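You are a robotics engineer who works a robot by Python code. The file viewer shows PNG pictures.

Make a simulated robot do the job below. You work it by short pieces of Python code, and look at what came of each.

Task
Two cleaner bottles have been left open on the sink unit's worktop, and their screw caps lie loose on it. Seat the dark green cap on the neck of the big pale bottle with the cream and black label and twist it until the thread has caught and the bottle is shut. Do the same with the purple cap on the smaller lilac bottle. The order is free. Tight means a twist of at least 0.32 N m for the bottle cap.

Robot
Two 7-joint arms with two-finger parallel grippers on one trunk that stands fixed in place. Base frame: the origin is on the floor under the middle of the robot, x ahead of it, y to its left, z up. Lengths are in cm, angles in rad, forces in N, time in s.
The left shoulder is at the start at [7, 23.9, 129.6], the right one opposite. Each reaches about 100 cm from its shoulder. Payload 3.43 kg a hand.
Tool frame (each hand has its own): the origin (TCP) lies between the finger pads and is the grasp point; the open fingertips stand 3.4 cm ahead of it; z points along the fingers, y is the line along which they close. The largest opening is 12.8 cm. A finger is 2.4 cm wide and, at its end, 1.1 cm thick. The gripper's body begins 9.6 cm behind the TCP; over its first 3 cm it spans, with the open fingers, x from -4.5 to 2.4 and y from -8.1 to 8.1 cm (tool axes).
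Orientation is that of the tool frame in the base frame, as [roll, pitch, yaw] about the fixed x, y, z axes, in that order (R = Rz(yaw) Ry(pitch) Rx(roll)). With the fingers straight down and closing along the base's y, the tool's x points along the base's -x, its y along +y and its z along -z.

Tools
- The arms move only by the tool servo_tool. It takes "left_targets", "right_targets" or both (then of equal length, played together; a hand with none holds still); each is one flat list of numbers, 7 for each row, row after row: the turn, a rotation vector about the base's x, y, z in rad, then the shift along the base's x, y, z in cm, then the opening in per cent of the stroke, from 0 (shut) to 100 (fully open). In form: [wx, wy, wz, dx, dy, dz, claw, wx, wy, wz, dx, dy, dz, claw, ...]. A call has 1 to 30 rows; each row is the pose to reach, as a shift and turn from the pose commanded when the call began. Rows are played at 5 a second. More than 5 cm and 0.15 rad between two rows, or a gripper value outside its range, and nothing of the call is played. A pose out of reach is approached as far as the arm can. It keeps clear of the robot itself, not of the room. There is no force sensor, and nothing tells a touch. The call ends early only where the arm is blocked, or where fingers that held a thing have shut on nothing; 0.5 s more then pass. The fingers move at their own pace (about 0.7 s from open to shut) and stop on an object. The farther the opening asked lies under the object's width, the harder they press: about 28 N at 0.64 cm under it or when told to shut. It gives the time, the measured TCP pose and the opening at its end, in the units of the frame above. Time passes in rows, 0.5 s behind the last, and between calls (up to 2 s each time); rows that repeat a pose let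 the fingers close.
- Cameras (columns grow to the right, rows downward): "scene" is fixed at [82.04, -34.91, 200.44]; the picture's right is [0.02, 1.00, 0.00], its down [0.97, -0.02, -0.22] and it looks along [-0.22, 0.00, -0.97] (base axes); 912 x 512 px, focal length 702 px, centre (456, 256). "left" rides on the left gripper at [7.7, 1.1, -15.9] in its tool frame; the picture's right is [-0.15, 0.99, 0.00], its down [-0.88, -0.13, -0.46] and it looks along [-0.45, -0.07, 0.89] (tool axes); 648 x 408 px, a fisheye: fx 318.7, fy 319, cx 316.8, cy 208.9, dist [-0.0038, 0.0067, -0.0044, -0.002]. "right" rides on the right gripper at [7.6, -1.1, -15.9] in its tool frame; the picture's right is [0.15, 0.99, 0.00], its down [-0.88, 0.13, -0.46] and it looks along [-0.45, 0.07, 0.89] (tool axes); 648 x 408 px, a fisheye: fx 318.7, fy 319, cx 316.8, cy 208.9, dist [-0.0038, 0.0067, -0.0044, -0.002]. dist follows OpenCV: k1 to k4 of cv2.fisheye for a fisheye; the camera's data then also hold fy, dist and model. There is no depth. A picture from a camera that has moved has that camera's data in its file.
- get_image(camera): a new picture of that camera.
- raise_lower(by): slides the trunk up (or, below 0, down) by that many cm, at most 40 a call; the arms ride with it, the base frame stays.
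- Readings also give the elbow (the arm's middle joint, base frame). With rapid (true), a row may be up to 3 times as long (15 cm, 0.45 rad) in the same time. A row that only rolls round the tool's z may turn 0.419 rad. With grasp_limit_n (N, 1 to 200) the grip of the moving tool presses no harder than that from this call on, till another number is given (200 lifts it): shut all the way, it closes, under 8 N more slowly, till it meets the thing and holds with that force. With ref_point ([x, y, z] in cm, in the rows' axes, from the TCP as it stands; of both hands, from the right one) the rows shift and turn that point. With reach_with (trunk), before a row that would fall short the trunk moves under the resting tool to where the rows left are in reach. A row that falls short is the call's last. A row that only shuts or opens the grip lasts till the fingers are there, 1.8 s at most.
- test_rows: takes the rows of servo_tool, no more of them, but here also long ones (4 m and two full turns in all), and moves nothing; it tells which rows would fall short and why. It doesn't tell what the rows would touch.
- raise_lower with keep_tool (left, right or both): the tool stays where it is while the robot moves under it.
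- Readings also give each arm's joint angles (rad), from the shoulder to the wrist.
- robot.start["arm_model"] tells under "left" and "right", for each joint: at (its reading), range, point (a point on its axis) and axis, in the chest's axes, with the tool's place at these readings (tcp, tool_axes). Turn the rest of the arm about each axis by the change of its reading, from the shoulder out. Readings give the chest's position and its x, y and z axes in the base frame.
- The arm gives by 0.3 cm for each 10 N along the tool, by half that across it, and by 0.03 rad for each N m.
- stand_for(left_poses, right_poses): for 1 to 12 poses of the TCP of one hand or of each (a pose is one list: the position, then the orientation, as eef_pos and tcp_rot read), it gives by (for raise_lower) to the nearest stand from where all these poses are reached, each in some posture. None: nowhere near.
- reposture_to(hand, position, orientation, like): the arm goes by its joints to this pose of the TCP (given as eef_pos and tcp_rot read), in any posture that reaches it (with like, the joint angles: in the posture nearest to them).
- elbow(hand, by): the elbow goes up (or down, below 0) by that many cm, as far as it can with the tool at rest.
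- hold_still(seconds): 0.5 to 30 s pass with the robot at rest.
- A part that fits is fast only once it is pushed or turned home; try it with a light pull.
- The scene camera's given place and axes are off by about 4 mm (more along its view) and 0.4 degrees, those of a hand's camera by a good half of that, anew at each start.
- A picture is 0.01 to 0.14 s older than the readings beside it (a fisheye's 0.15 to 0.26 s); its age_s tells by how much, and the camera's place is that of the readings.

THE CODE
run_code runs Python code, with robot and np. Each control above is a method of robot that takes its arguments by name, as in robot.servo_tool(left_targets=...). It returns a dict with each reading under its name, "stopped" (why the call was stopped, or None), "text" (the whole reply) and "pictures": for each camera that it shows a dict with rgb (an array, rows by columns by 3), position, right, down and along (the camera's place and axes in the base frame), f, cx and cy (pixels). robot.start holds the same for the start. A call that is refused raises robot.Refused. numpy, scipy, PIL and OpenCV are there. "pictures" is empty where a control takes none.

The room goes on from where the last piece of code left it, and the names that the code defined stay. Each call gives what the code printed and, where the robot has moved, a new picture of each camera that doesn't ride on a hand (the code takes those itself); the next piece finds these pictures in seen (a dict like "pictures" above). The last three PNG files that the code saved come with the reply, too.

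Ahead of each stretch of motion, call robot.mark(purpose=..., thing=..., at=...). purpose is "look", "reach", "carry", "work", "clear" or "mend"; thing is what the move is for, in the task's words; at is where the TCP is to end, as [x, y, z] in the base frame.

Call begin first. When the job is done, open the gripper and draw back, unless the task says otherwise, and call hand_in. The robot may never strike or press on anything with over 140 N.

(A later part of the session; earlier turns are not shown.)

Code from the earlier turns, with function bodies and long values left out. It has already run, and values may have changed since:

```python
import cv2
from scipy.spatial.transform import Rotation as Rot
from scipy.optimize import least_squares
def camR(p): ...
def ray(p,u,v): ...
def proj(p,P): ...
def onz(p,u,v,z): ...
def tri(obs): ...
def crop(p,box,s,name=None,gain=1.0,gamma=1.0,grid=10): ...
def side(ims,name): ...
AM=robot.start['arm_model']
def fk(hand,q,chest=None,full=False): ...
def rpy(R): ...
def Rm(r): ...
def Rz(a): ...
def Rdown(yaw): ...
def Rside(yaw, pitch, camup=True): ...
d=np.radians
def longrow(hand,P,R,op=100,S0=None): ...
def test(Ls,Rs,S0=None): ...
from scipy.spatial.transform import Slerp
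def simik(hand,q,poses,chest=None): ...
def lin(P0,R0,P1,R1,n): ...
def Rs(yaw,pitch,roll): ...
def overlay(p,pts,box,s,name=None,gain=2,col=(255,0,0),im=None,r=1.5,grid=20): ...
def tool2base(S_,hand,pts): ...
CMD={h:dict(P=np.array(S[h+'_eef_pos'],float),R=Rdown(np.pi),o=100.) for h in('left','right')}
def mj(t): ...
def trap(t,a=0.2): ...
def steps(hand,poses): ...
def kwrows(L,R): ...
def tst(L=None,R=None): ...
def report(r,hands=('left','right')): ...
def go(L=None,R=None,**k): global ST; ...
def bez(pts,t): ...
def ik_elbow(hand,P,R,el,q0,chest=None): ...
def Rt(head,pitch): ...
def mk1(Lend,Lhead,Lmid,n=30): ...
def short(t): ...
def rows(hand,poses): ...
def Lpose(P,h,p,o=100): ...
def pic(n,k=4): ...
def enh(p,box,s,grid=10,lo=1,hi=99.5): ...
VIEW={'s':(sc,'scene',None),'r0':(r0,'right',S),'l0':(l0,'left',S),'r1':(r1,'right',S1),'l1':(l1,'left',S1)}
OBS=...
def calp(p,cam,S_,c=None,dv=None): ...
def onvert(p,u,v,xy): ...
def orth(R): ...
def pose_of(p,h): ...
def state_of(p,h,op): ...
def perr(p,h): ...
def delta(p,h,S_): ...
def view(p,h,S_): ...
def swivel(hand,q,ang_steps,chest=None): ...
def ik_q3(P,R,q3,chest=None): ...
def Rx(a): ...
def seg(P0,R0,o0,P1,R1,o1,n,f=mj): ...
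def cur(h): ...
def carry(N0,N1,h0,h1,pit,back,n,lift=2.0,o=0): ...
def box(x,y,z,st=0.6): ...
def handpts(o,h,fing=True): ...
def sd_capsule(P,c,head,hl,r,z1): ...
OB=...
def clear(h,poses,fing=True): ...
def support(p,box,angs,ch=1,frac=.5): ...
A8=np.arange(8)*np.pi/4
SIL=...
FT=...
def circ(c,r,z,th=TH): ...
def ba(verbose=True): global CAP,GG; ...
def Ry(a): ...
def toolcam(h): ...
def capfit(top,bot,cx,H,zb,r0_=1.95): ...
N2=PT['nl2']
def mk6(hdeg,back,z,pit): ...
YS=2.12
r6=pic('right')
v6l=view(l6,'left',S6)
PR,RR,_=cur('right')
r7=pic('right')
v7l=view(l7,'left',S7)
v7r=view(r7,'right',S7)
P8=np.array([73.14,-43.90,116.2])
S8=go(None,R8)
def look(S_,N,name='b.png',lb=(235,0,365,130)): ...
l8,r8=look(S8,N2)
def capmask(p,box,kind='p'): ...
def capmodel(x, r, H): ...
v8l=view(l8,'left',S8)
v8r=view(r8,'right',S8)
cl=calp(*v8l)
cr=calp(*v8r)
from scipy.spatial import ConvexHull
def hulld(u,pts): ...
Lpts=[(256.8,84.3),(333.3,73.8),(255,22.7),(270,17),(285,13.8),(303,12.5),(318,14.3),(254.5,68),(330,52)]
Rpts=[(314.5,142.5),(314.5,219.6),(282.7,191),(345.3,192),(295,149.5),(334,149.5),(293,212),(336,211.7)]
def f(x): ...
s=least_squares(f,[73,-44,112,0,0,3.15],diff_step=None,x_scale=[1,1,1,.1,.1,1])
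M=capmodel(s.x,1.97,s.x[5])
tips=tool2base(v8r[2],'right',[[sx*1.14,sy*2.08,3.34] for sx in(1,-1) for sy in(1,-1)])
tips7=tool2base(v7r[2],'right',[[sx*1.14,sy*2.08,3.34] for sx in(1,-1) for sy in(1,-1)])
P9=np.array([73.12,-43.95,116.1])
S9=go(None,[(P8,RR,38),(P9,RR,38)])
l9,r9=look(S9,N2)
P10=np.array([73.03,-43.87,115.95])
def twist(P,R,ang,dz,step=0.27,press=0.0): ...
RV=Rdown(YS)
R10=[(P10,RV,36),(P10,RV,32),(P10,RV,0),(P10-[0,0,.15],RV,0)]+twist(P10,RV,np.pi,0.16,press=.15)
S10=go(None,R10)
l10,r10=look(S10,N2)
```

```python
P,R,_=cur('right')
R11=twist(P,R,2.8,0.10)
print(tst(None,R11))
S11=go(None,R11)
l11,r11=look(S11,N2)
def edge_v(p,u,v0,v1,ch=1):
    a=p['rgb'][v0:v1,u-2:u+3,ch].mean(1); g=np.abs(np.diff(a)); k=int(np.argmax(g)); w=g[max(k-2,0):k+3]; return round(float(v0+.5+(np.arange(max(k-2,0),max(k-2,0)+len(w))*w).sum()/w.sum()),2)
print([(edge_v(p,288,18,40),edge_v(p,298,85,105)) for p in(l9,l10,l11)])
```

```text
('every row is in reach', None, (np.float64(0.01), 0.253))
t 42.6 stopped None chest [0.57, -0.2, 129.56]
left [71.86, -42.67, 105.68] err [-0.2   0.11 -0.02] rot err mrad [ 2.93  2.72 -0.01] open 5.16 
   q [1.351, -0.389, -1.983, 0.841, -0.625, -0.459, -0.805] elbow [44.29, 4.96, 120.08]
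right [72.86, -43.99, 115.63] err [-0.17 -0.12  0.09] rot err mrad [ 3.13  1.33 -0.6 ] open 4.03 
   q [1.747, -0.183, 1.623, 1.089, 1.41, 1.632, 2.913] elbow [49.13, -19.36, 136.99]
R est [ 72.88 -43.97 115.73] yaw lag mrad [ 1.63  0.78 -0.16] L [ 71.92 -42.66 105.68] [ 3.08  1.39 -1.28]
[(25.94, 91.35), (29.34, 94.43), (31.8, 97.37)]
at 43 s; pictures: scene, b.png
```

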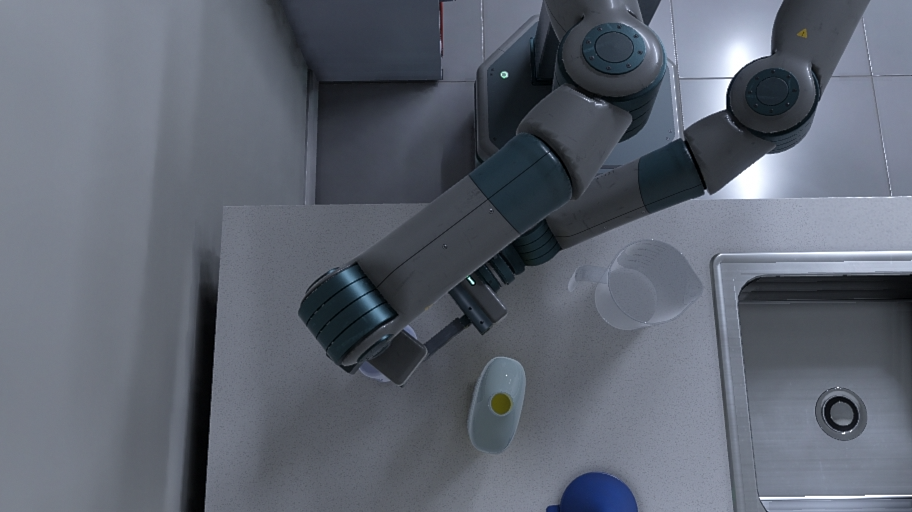

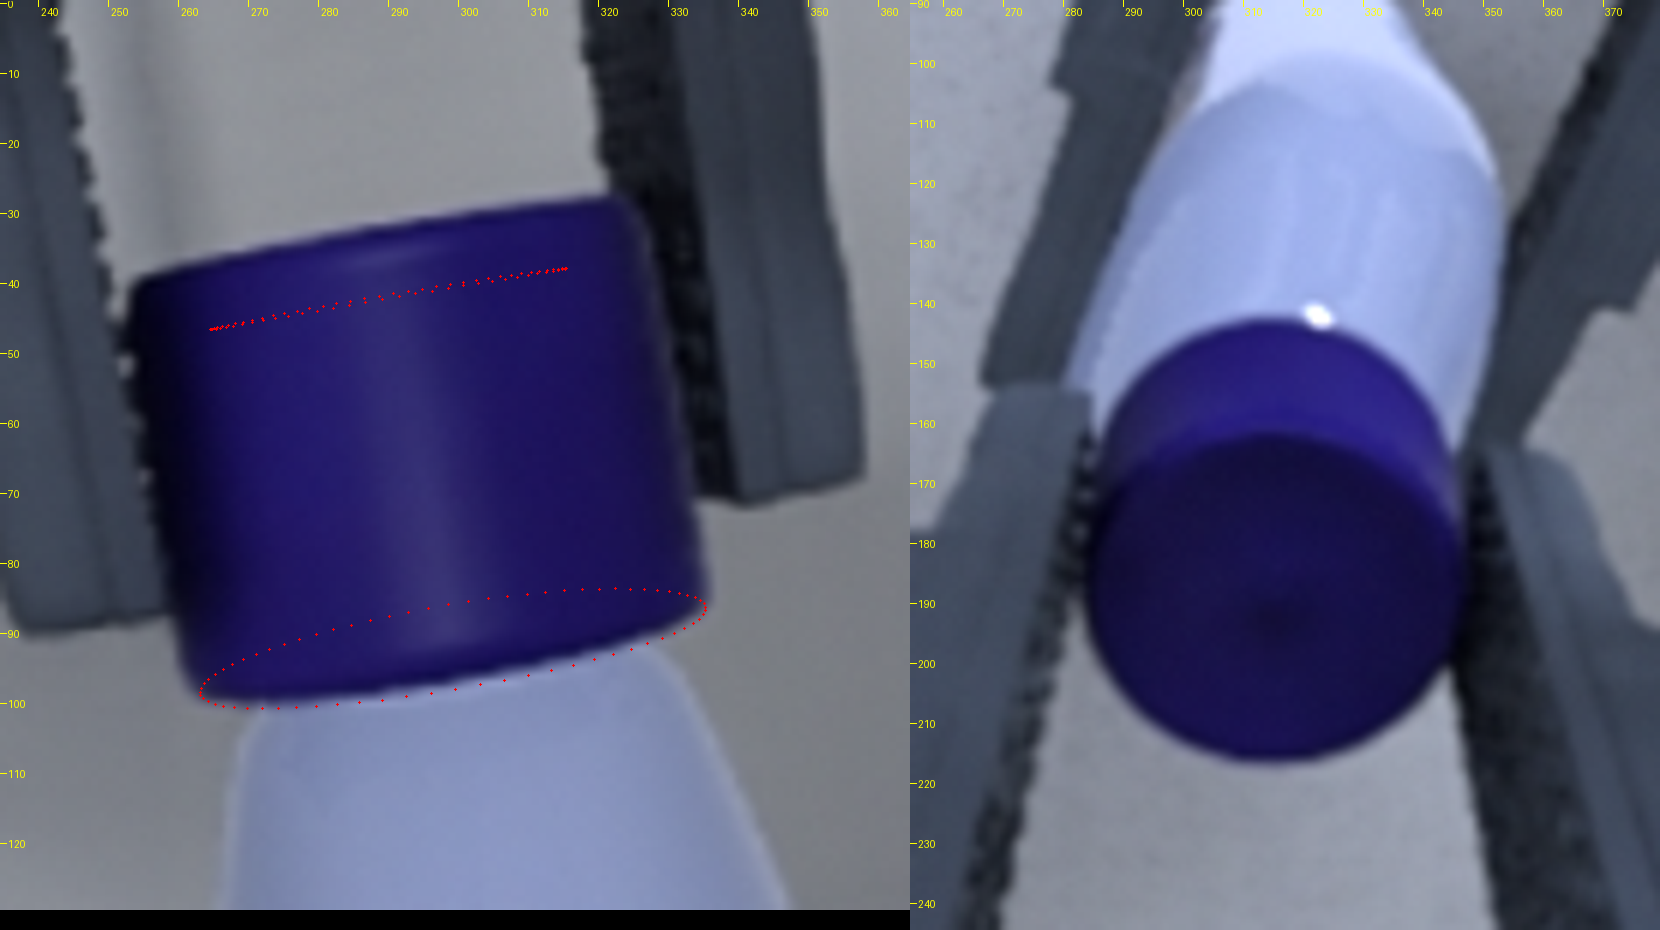

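```python
P,R,_=cur('right')
Pn=np.array([73.03,-43.87,115.65])
def unwind(P,R,ang,o,step=0.4):
    n=int(np.ceil(ang/step/0.9)); return [(P,R@Rz(-ang*float(trap(t,.1))),o) for t in np.linspace(0,1,n+1)[1:]]
U=[(P,R,40)]+unwind(Pn,R,5.7,40); Rn=U[-1][1]
R12=U+[(Pn,Rn,40),(Pn,Rn,0)]+twist(Pn,Rn,1.85,0.12)
print(tst(None,R12),len(R12))
S12=go(None,R12)
l12,r12=look(S12,N2)
print([(edge_v(p,288,18,40),edge_v(p,298,85,105)) for p in(l9,l10,l11,l12)])
```

```text
('every row is in reach', None, (np.float64(0.11), 0.396)) 28
t 49.5 stopped None chest [0.63, -0.11, 129.52]
left [71.87, -42.55, 105.66] err [-0.19  0.23 -0.04] rot err mrad [  1.22   3.28 -19.96] open 5.16 
   q [1.349, -0.379, -1.974, 0.848, -0.66, -0.445, -0.784] elbow [44.47, 5.4, 119.83]
right [72.94, -43.92, 115.45] err [-0.09 -0.05 -0.08] rot err mrad [ 1.56  1.06 15.59] open 3.98 
   q [1.871, -0.162, 1.885, 1.091, 1.189, 1.484, -0.908] elbow [48.14, -20.05, 141.33]
R est [ 72.94 -43.9  115.62] yaw lag mrad [ 2.21  2.98 15.39] L [ 71.92 -42.52 105.72] [  1.82   2.75 -19.64]
[(25.94, 91.35), (29.34, 94.43), (31.8, 97.37), (33.77, 98.88)]
at 49 s; pictures: scene, b.png
```

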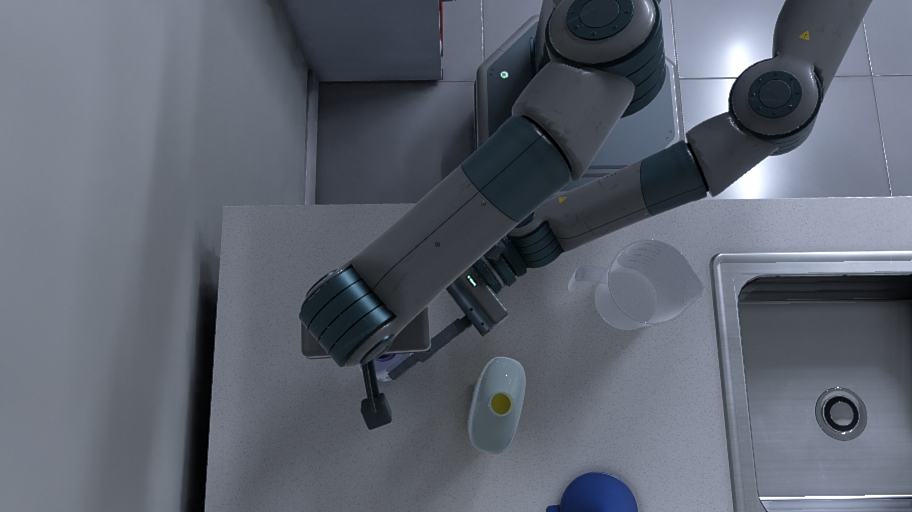

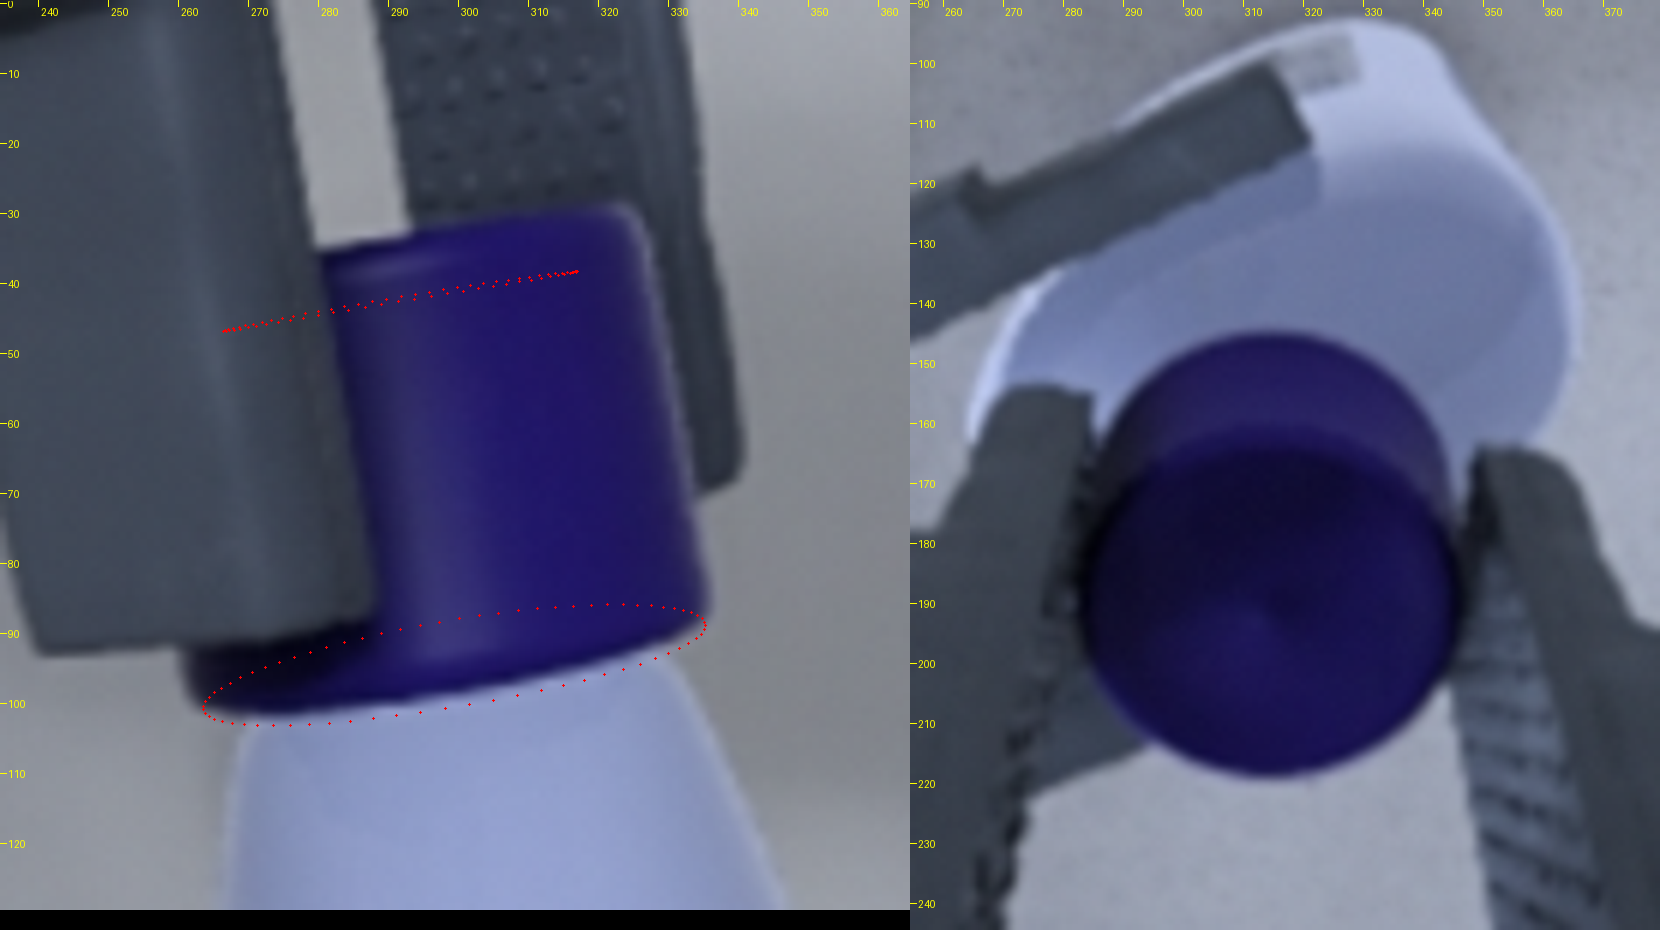

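```python
P,R,_=cur('right')
S13=go(None,[(P,R@Rz(a),0) for a in (.08,.2,.3)])
l13,r13=look(S13,N2)
print([(edge_v(p,305,18,40),edge_v(p,305,85,105)) for p in(l9,l10,l11,l12,l13)])
```

```text
t 50.6 stopped None chest [0.64, -0.12, 129.52]
left [71.65, -42.67, 105.67] err [-0.41  0.11 -0.03] rot err mrad [ -0.2    1.86 -22.97] open 5.16 
   q [1.349, -0.377, -1.972, 0.855, -0.667, -0.449, -0.782] elbow [44.56, 5.43, 119.92]
right [73.04, -43.81, 115.48] err [ 0.01  0.06 -0.05] rot err mrad [ 0.31 -1.12 18.59] open 4.06 
   q [1.857, -0.166, 1.854, 1.087, 1.216, 1.497, -0.616] elbow [48.38, -20.16, 140.72]
R est [ 73.06 -43.86 115.5 ] yaw lag mrad [ 1.08 -0.49 18.05] L [ 71.65 -42.58 105.76] [  0.04   0.76 -22.89]
[(23.54, 90.17), (26.59, 93.25), (29.39, 95.96), (30.87, 97.73), (31.53, 98.02)]
at 51 s; pictures: scene, b.png
```

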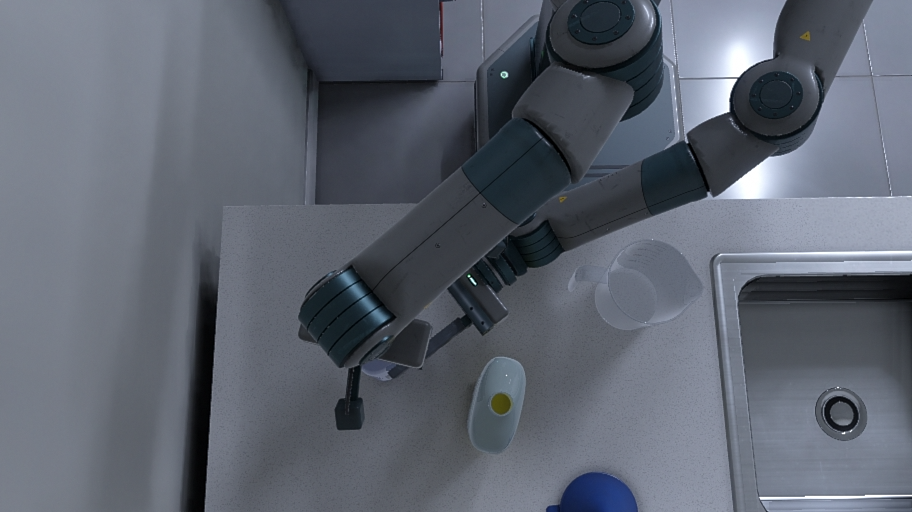

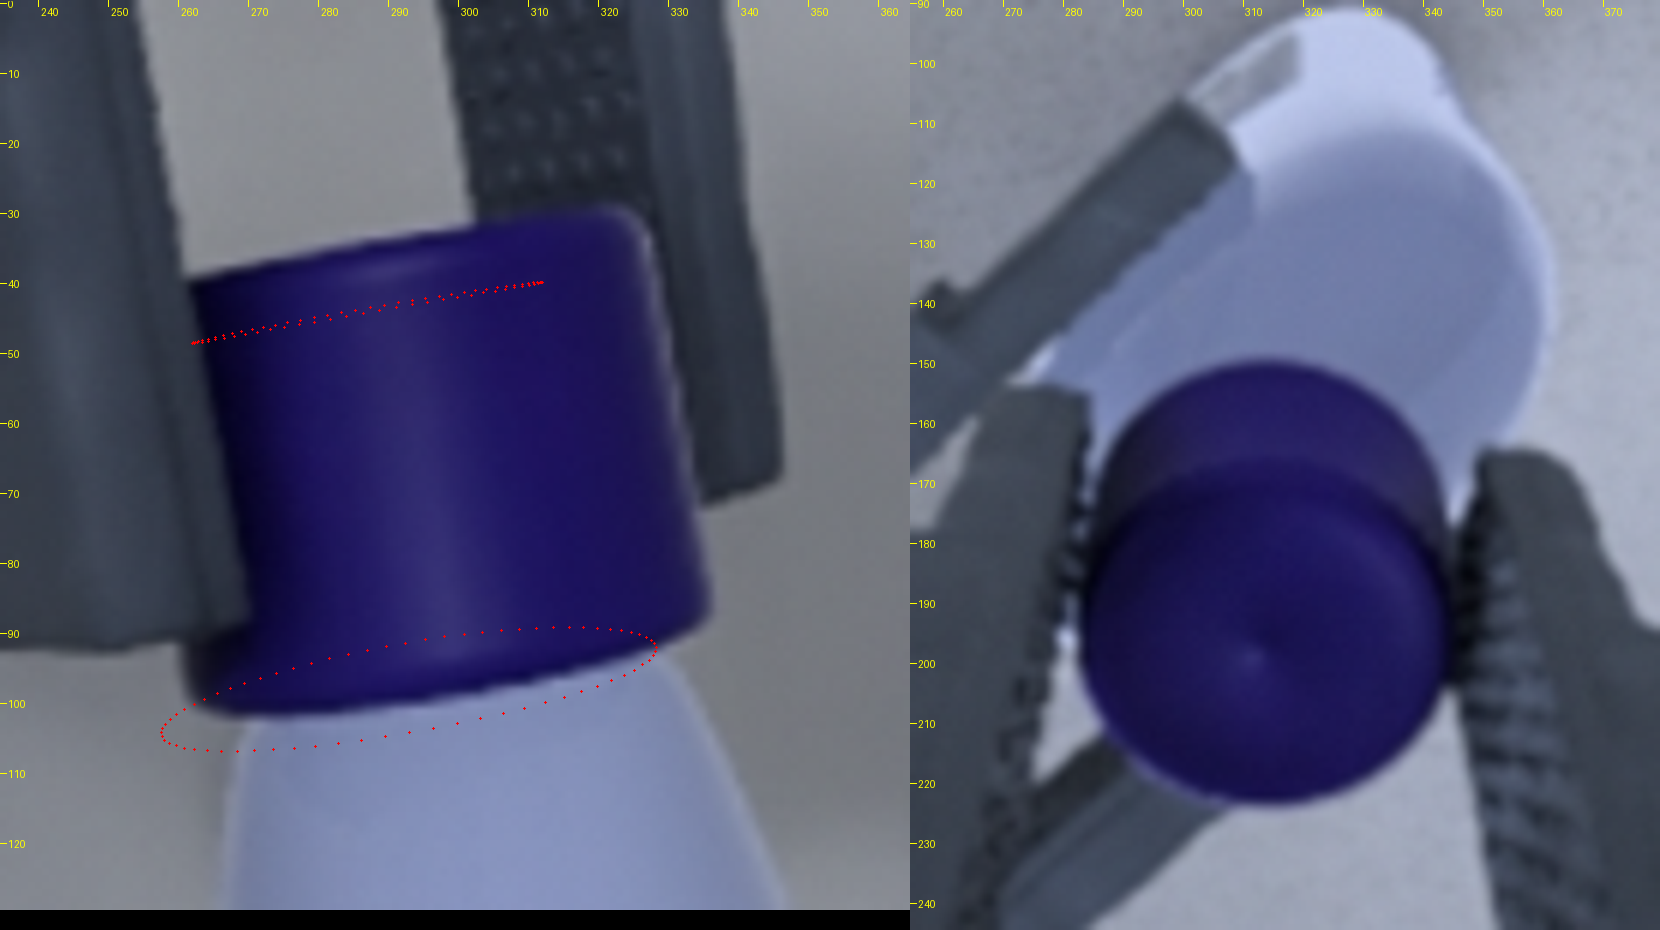

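```python
P,R,_=cur('right');PL,RL,_=cur('left')
NC=np.array([73.03,-43.87,113.3]); PIT=62
Rc=Rt(d(2),d(PIT)); 
R14=[(P,R,42)];sl=Slerp([0,1],Rot.from_matrix([R,Rc]))
for t in np.linspace(0,1,7)[1:]:
    Rr=sl(float(mj(t))).as_matrix(); R14.append((NC-Rr[:,2]*2.35,Rr,42))
R14+=[(R14[-1][0],Rc,42),(R14[-1][0],Rc,0)]
print(tst(None,R14))
robot.mark(purpose='reach',thing='smaller lilac bottle',at=R14[-1][0].tolist())
S14=go(None,R14)
l14,r14=look(S14,N2)
# plan the way back
n=18
R15=[cur('right')]*2+carry(NC,np.array([80.9,-58.35,113.24]),2,-34,PIT,2.35,n)
u=RL[:,2]*[1,1,0];u/=np.linalg.norm(u);w=np.array([u[1],-u[0],0])
LW=np.array([47,-14.5,107.])
L15=[(PL,RL,55),(PL,RL,64)]
for t in np.linspace(0,1,n+1)[1:]:
    s=float(trap(t,.2)); L15.append((bez([PL,PL-u*8+[0,0,2],PL-u*21+w*5+[0,0,3],LW],s),Rt(d(-52+12*mj((s-.15)/.6)),d(4+2*s)),64))
print(tst(L15,R15),clear('left',L15[1:]))
```

```text
('every row is in reach', None, (np.float64(0.28), 0.138))
t 53.6 stopped None chest [0.59, -0.1, 129.49]
left [71.93, -42.66, 105.62] err [-0.13  0.12 -0.08] rot err mrad [ 4.42  5.65 -0.96] open 5.16 
   q [1.354, -0.387, -1.983, 0.845, -0.616, -0.461, -0.81] elbow [44.19, 4.85, 119.91]
right [71.74, -44.07, 115.31] err [-0.19 -0.16 -0.06] rot err mrad [-0.64  7.67  1.9 ] open 3.94 
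   q [1.995, -0.281, 2.002, 1.639, 1.672, 1.143, -1.426] elbow [45.98, -15.06, 145.35]
R est [ 71.82 -44.07 115.42] yaw lag mrad [-0.71  7.71  1.42] L [ 71.97 -42.66 105.65] [ 4.99  4.69 -0.93]
('every row is in reach', (np.float64(3.19), 0.036), (np.float64(1.85), 0.072)) {'big': (2.3, 0), 'lilac': (1.2, 4), 'jug': (2.3, 6)}
at 54 s; pictures: scene, b.png
```

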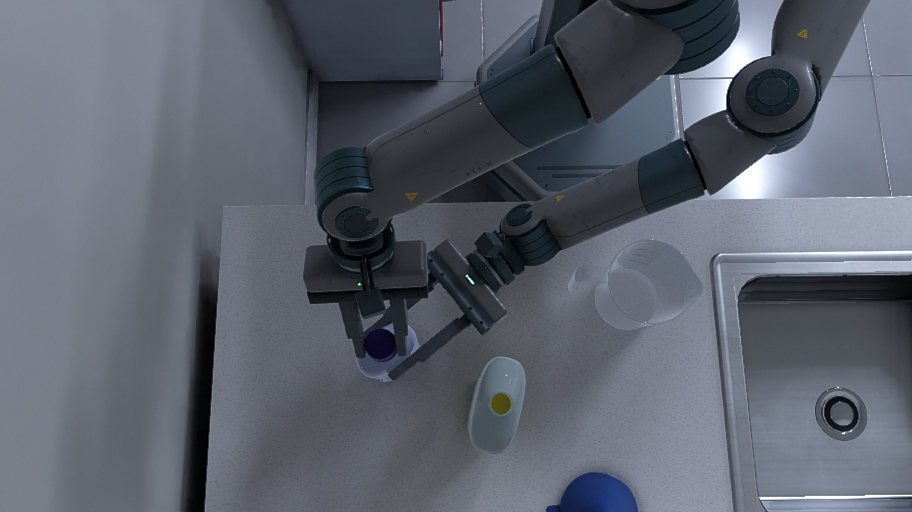

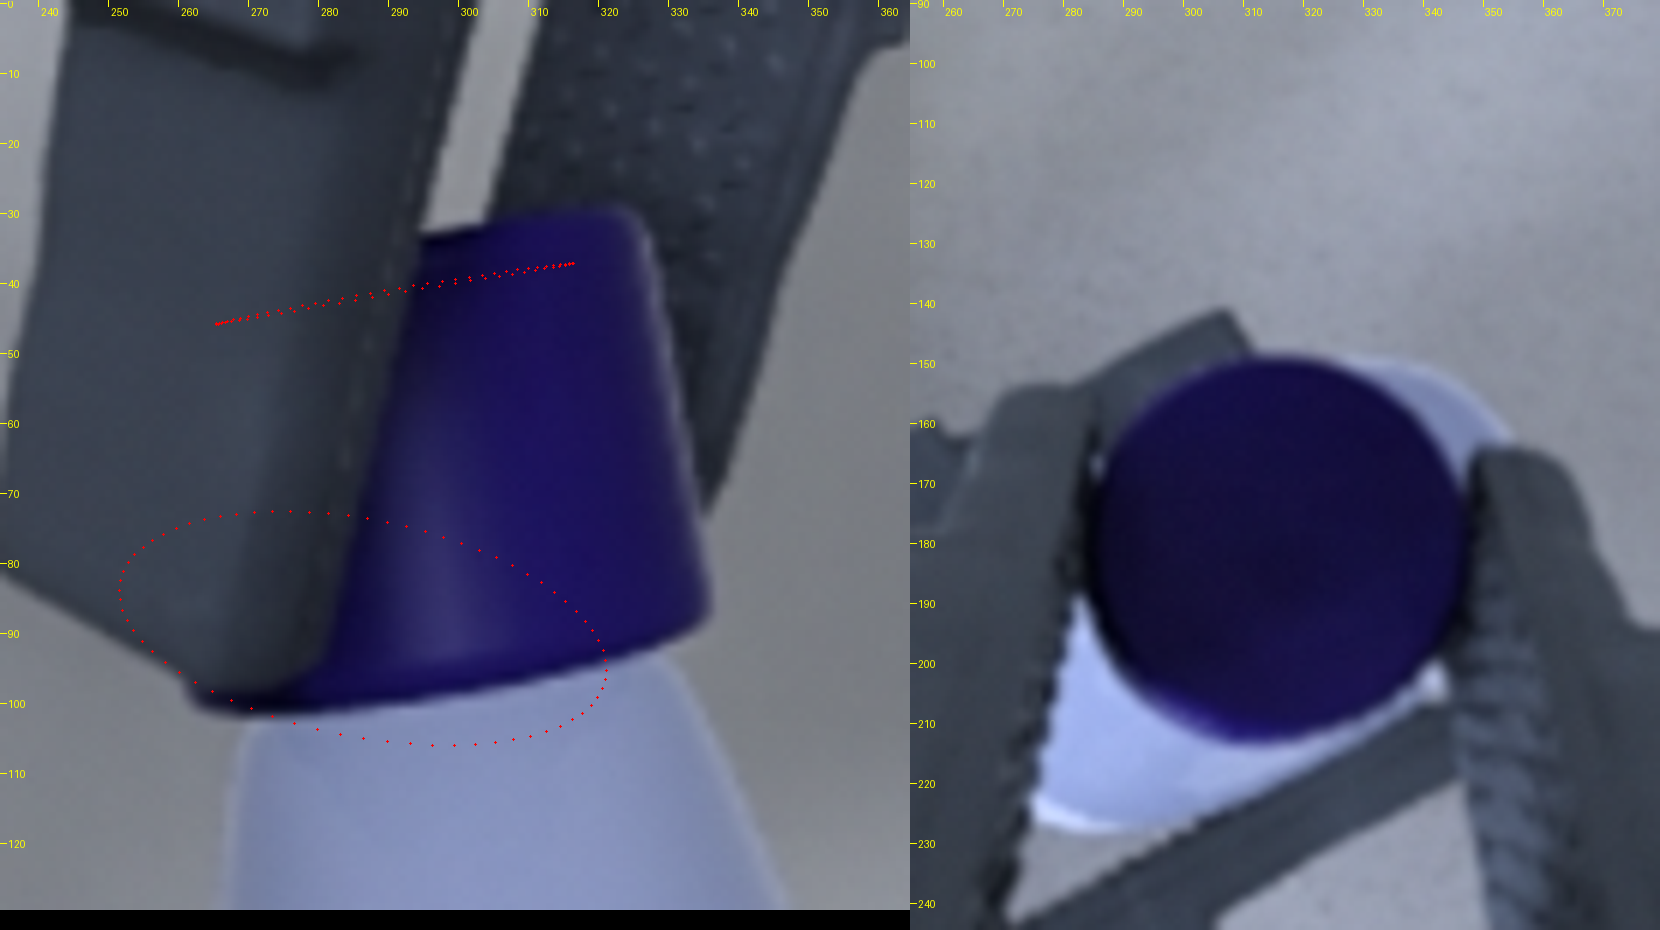

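```python
robot.mark(purpose='carry',thing='smaller lilac bottle',at=R15[-1][0].tolist())
S15=go(L15,R15)
r15=pic('right');l15=pic('left')
side([enh(r15,(250,120,380,250),5),crop(l15,(150,0,500,290),3,gain=1.5,grid=50)],'a.png')
```

```text
t 59.3 stopped None chest [0.67, -0.28, 129.66]
left [46.85, -14.34, 107.12] err [-0.15  0.16  0.12] rot err mrad [ 0.39  4.95 -3.31] open 8.15 
   q [1.47, 0.054, -2.197, 2.328, -0.389, -1.662, -1.19] elbow [49.53, 23.53, 123.37]
right [79.85, -57.98, 115.31] err [-0.14 -0.25 -0.  ] rot err mrad [ 6.46 -7.14  5.4 ] open 3.94 
   q [1.805, -0.044, 1.826, 1.086, 1.48, 1.025, -0.478] elbow [48.98, -25.28, 138.81]
at 59 s; pictures: scene, a.png
```

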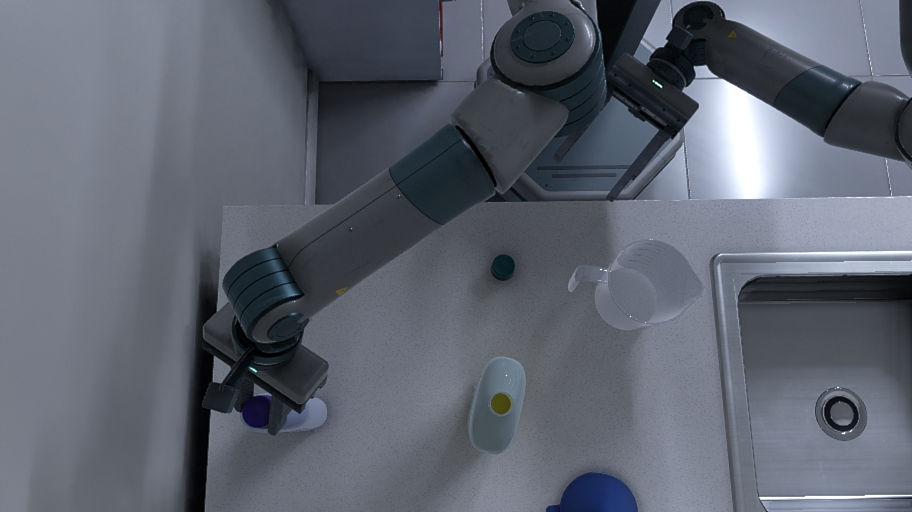

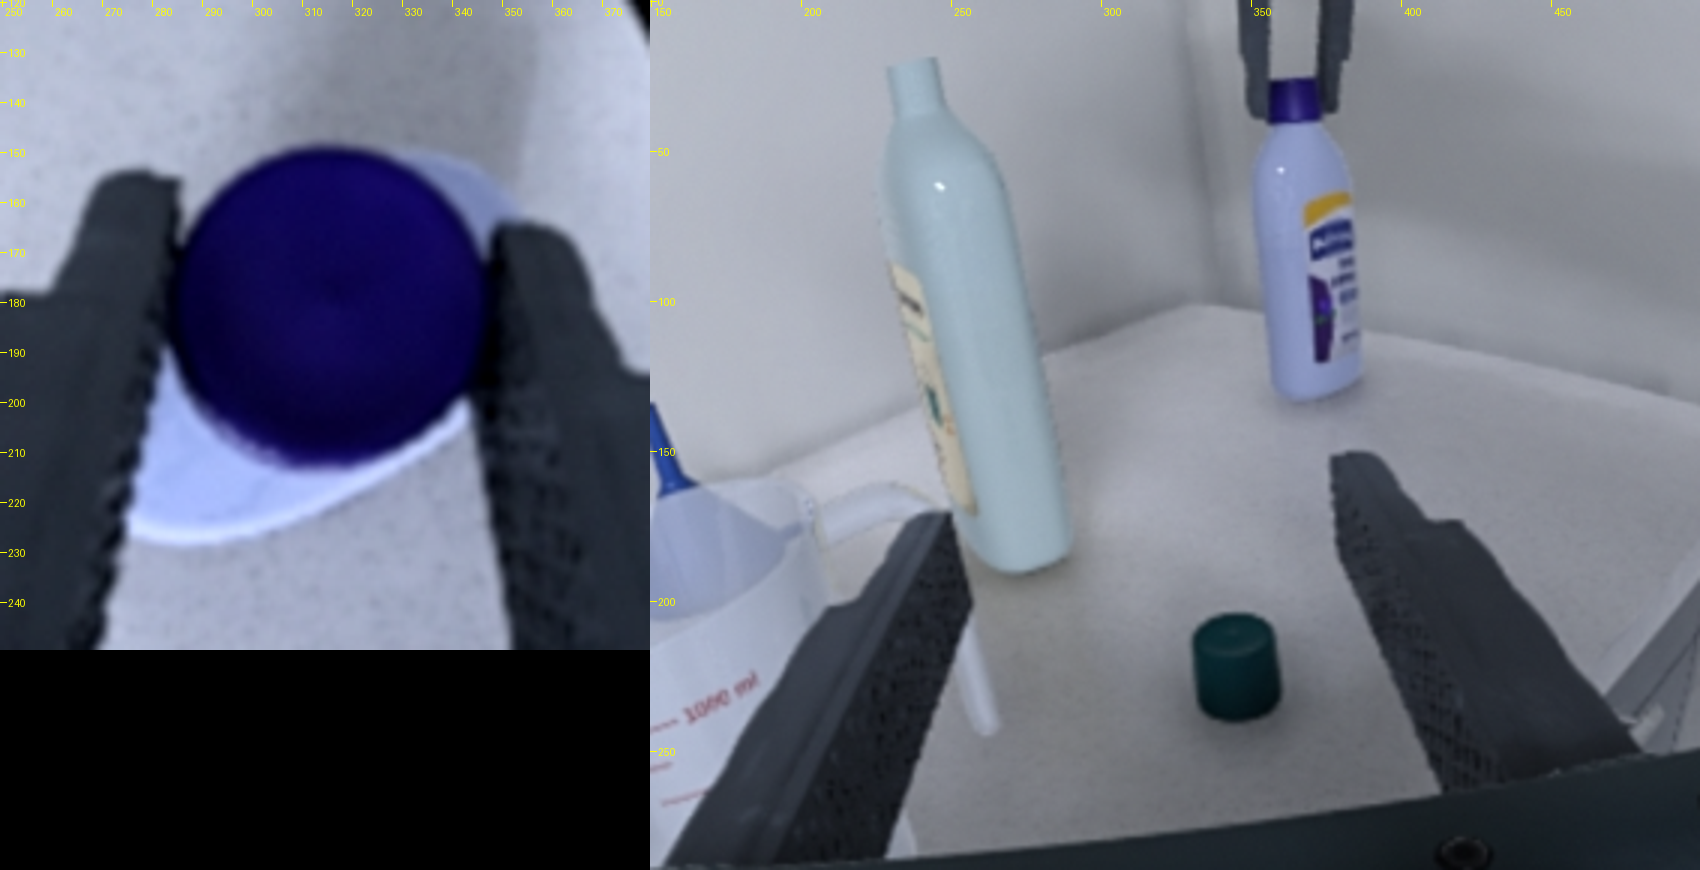

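```python
VIEW['l15']=view(l15,'left',S15);VIEW['l6']=v6l
SIL['g'].append(('l15',*support(l15,(319,193,371,251),A8,0)))
OBS['nl2'].append(('l6',290.4,41.3))
FT+=[('l6',1,-1,251.3,169),('l6',-1,-1,259,200),('l6',1,1,374.3,151.3)]
PT=ba(False)
def best_q2(hand,P,R,up,q0):
    ch=np.array([.6,-.1,129.6+up]); rg=np.array(AM[hand]['range']); rg[1,0]=-1; rg[2]=[-2.53,2.53]
    def f(q):
        p,T=fk(hand,q,ch); return np.r_[(p-P+[.35,-.2,-.2])*3,90*Rot.from_matrix(R@T.T).as_rotvec(),.3*(q[1]-.3)]
    s=least_squares(f,np.clip(q0,rg[:,0]+.01,rg[:,1]-.01),bounds=(rg[:,0],rg[:,1])); return s.x,round(float(np.linalg.norm(s.fun[:6])),2)
for up in (5,7,9,11):
    print(up,'left',*best_q2('left',np.array([78.8,-29.3,110.6]),Rt(d(-12),d(4)),up,S14['left_joint angles']))
    for tl in (0,3,6):
        print('   right tilt',tl,[round(float(best_q2('right',np.array([59,-27.1,z]),Rt(1.65,d(90-tl)),up,[1.9,-.4,2.5,1.7,1.4,.7,-2.7])[0][1]),3) for z in (95.2,100)])
```

```text
{'scene': (array([-0.04, -0.04,  0.14]), array([ 1.18,  1.65, -5.16])), 'left': (array([ 0.14,  0.24, -0.03]), array([-1.81,  0.92,  2.85])), 'right': (array([ 0.05,  0.15, -0.07]), array([-4.8 ,  1.32,  0.89]))} g [-0.06  0.06 -0.03] cost 25.513324395851715
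caps [ 59.02 -45.     1.93  94.    58.97 -27.07   1.77  94.1   90.82] sd [0.06 0.06 0.03 0.17 0.08 0.07 0.03 0.13 0.12]
{'nl': array([ 80.89, -58.36, 114.16]), 'nb': array([ 80.34, -29.57, 118.97]), 'c1': array([ 47.81, -72.1 ,  90.83]), 'nl2': array([ 73.  , -43.99, 114.09])}
5 left [ 1.14 -0.34 -1.57  0.91 -0.41 -1.06 -1.46] 0.0
   right tilt 0 [-0.428, -0.44]
   right tilt 3 [-0.399, -0.41]
   right tilt 6 [-0.369, -0.379]
7 left [ 1.11 -0.35 -1.57  0.86 -0.45 -1.03 -1.43] 0.0
   right tilt 0 [-0.422, -0.435]
   right tilt 3 [-0.393, -0.406]
   right tilt 6 [-0.364, -0.376]
9 left [ 1.07 -0.37 -1.57  0.8  -0.5  -1.   -1.39] 0.0
   right tilt 0 [-0.415, -0.43]
   right tilt 3 [-0.386, -0.401]
   right tilt 6 [-0.358, -0.371]
11 left [ 1.04 -0.39 -1.57  0.73 -0.55 -0.97 -1.35] 0.0
   right tilt 0 [-0.407, -0.424]
   right tilt 3 [-0.379, -0.395]
   right tilt 6 [-0.351, -0.366]
at 59 s; pictures: none, as the robot has not moved
```

```python
P,R,_=cur('right')
robot.mark(purpose='clear',thing='smaller lilac bottle',at=(P+[0,0,7]).tolist())
go(None,[(P,R,50)])
r=robot.raise_lower(by=7)
for h in CMD: CMD[h]['P']=CMD[h]['P']+[0,0,7]
report(r);S16=r
OB['lilac']=[([80.9,-58.4],d(-88),2,2.6,110),([80.9,-58.4],0,0,2,114.6)]
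P,R,_=cur('right')
YG=1.57;TG=8
RG=Rt(YG,d(90-TG)); GC=np.array([58.97,-27.07,92.95])+[.1,.03,.02]
PG=GC-RG[:,2]*2.2; Ppre=PG+[0,-.7,4.3]
n=20;R17=[]
for t in np.linspace(0,1,n+1)[1:]:
    s=float(trap(t,.25)); sr=float(trap(t,.15))
    Rr=Rt(d(-34),d(62+28*sr))@Rz(-(YG-d(-34))*sr); Rr=Rx(d(TG)*sr)@Rr
    R17.append((bez([P,[66,-50,126],[58.5,-31,112],Ppre],s),Rr,46))
print(np.abs(R17[-1][1]-RG).max(),tst(None,R17+[(PG,RG,40)]),clear('right',R17+[(PG,RG,40)]))
```

```text
t 60.1 stopped None chest [0.65, -0.28, 129.66]
left [46.84, -14.33, 107.12] err [-0.16  0.17  0.12] rot err mrad [ 0.39  4.95 -3.31] open 8.15 
   q [1.47, 0.054, -2.197, 2.328, -0.389, -1.662, -1.19] elbow [49.53, 23.53, 123.37]
right [79.9, -57.81, 115.29] err [-0.09 -0.08 -0.02] rot err mrad [8.01 1.47 6.49] open 6.43 
   q [1.801, -0.04, 1.82, 1.07, 1.471, 1.033, -0.464] elbow [48.85, -25.18, 138.75]
t 61.6 stopped None chest [0.68, -0.2, 136.61]
left [46.95, -14.41, 113.96] err [-0.05  0.09 -0.04] rot err mrad [ 1.55  6.58 -1.3 ] open 8.15 
   q [1.466, 0.054, -2.197, 2.328, -0.389, -1.662, -1.192] elbow [49.5, 23.73, 130.33]
right [79.92, -57.85, 122.1] err [-0.07 -0.12 -0.21] rot err mrad [8.01 1.47 6.49] open 6.43 
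   q [1.801, -0.042, 1.824, 1.073, 1.47, 1.031, -0.466] elbow [48.93, -25.25, 145.52]
0.00011082725771002654 ('every row is in reach', None, (np.float64(4.36), 0.131)) {'lilac': (4.3, 0), 'big': (7.7, 20), 'green': (0.6, 20), 'jug': (7.5, 20)}
at 62 s; pictures: scene
```

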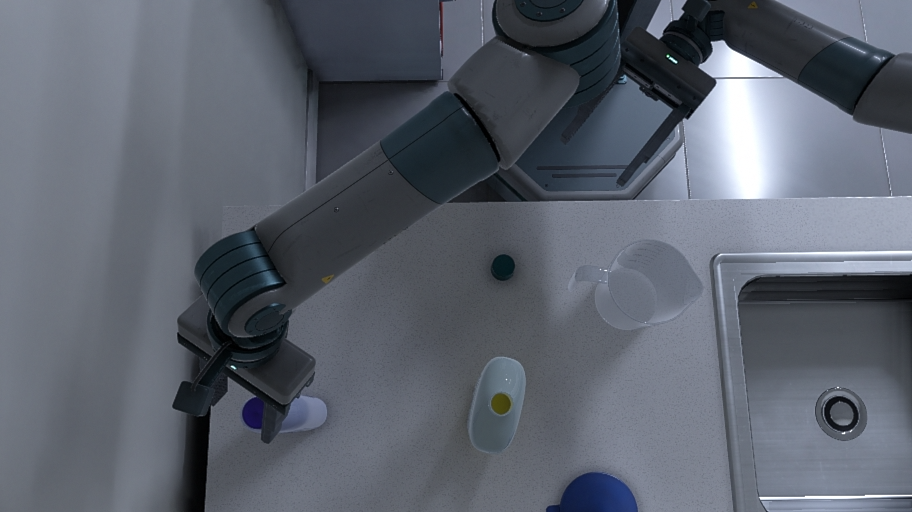

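```python
def mk17(TG):
    RG=Rt(YG,d(90-TG)); PG=GC-RG[:,2]*2.2; Ppre=PG+[0,-1.0,4.0];R17=[]
    for t in np.linspace(0,1,21)[1:]:
        s=float(trap(t,.25)); sr=float(trap(t,.15))
        Rr=Rx(d(TG)*sr)@Rt(d(-34),d(62+28*sr))@Rz(-(YG-d(-34))*sr)
        R17.append((bez([P,[66,-50,124],[59,-34,108],Ppre],s),Rr,46))
    return R17,PG,RG
ok=[]
for TG in (0,2,4,6):
    R17,PG,RG=mk17(TG); t_=short(tst(None,R17+[(PG,RG,40)])[0]); print(TG,t_)
    if t_.startswith('every'): ok.append(TG)
TG=(ok[0]+(1 if ok[0] else 0)) if ok else 8
R17,PG,RG=mk17(TG); print(TG,clear('right',R17),steps('right',R17))
robot.mark(purpose='reach',thing='dark green cap',at=PG.tolist())
S17=go(None,R17)
r17=pic('right');l17=pic('left');v17=view(r17,'right',S17);print(v17[2])
gm=np.r_[circ(CAP[4:6],CAP[6],CAP[8]),circ(CAP[4:6],CAP[6],CAP[7]-.15)]
side([overlay(calp(*v17),gm,(250,115,385,215),6,gain=2,r=1,grid=10),crop(l17,(200,0,480,290),3,gain=1.5,grid=50)],'a.png')
```

```text
0 every row is in reach
2 every row is in reach
4 every row is in reach
6 every row is in reach
0 {'lilac': (4.3, 0), 'big': (7.6, 15), 'green': (2.4, 19)} (np.float64(3.32), 0.13)
t 66.5 stopped None chest [0.53, -0.01, 136.55]
left [46.77, -14.28, 114.01] err [-0.23  0.22  0.01] rot err mrad [ 0.13  5.15 -2.29] open 8.15 
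   q [1.47, 0.054, -2.196, 2.33, -0.387, -1.662, -1.192] elbow [49.5, 23.73, 130.33]
right [58.98, -28.03, 99.08] err [-0.09  0.01 -0.09] rot err mrad [-1.    0.59  1.  ] open 5.93 
   q [1.932, -0.384, 2.569, 1.792, 1.314, 0.691, -2.684] elbow [45.7, -9.52, 148.32]
{'right_eef_pos': array([ 58.95, -28.01,  99.22]), 'right_tcp_rot': [-3.1410708200541824, 0.002352096700805051, 1.5716236229118992], 'right_opening': 5.93}
at 67 s; pictures: scene, a.png
```

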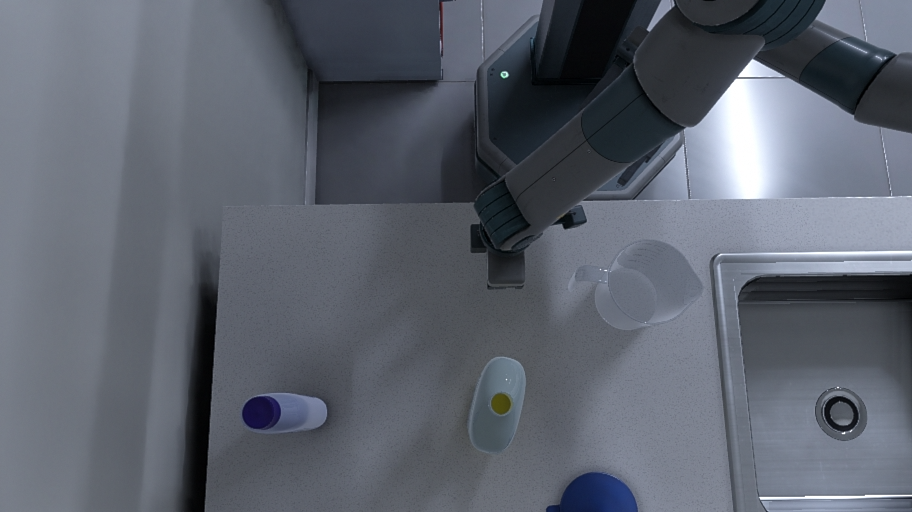

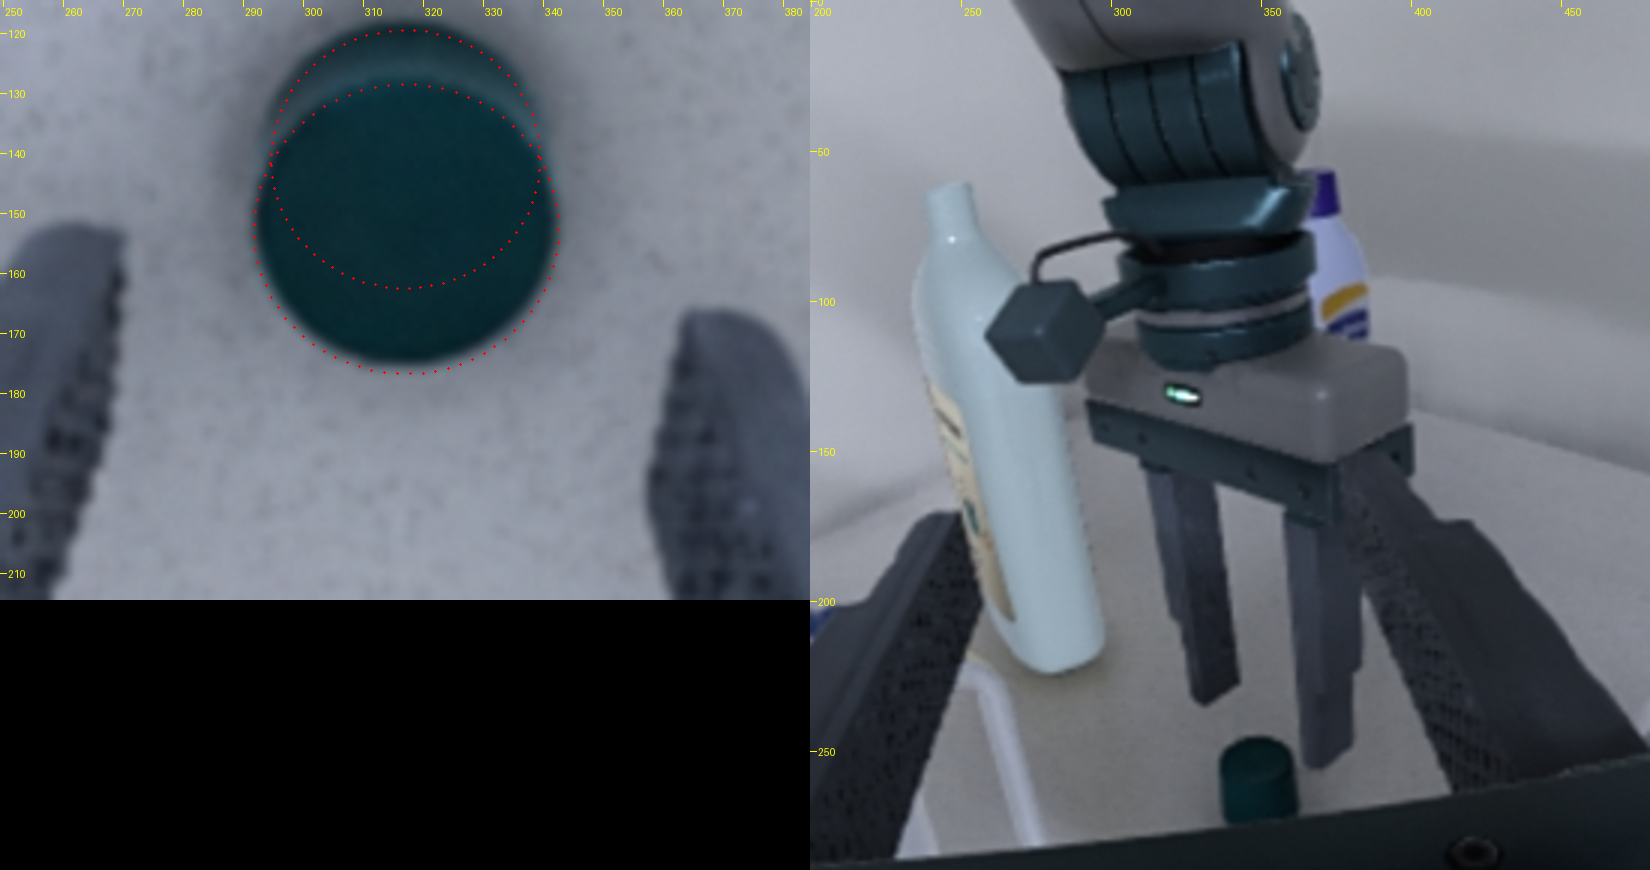

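```python
PG=np.array([59.08,-26.99,95.1])
R18=seg(*cur('right'),PG,RG,38,6)+[(PG,RG,38),(PG,RG,30),(PG,RG,0)]
t_=tst(None,R18);print(t_)
if t_[0].startswith('every'):
    S18=go(None,R18)
    r18=pic('right');l18=pic('left');v18=view(r18,'right',S18);print(v18[2])
    side([enh(r18,(265,130,365,230),8),enh(l18,(310,215,390,285),8)],'a.png')
```

```text
('every row is in reach', None, (np.float64(1.01), 0.0))
t 70.0 stopped None chest [0.54, 0.01, 136.55]
left [46.79, -14.26, 114.01] err [-0.21  0.24  0.01] rot err mrad [ 0.13  5.15 -2.29] open 8.15 
   q [1.47, 0.054, -2.196, 2.33, -0.387, -1.662, -1.192] elbow [49.5, 23.73, 130.33]
right [59.11, -27.17, 94.85] err [ 0.03 -0.18 -0.25] rot err mrad [-1.    0.59  1.  ] open 3.77 
   q [1.845, -0.394, 2.567, 1.745, 1.386, 0.667, -2.702] elbow [46.91, -9.07, 144.83]
{'right_eef_pos': array([ 59.02, -27.17,  94.96]), 'right_tcp_rot': [-3.1398615695140113, 0.0025442362777154948, 1.571657863973679], 'right_opening': 3.77}
at 70 s; pictures: scene, a.png
```

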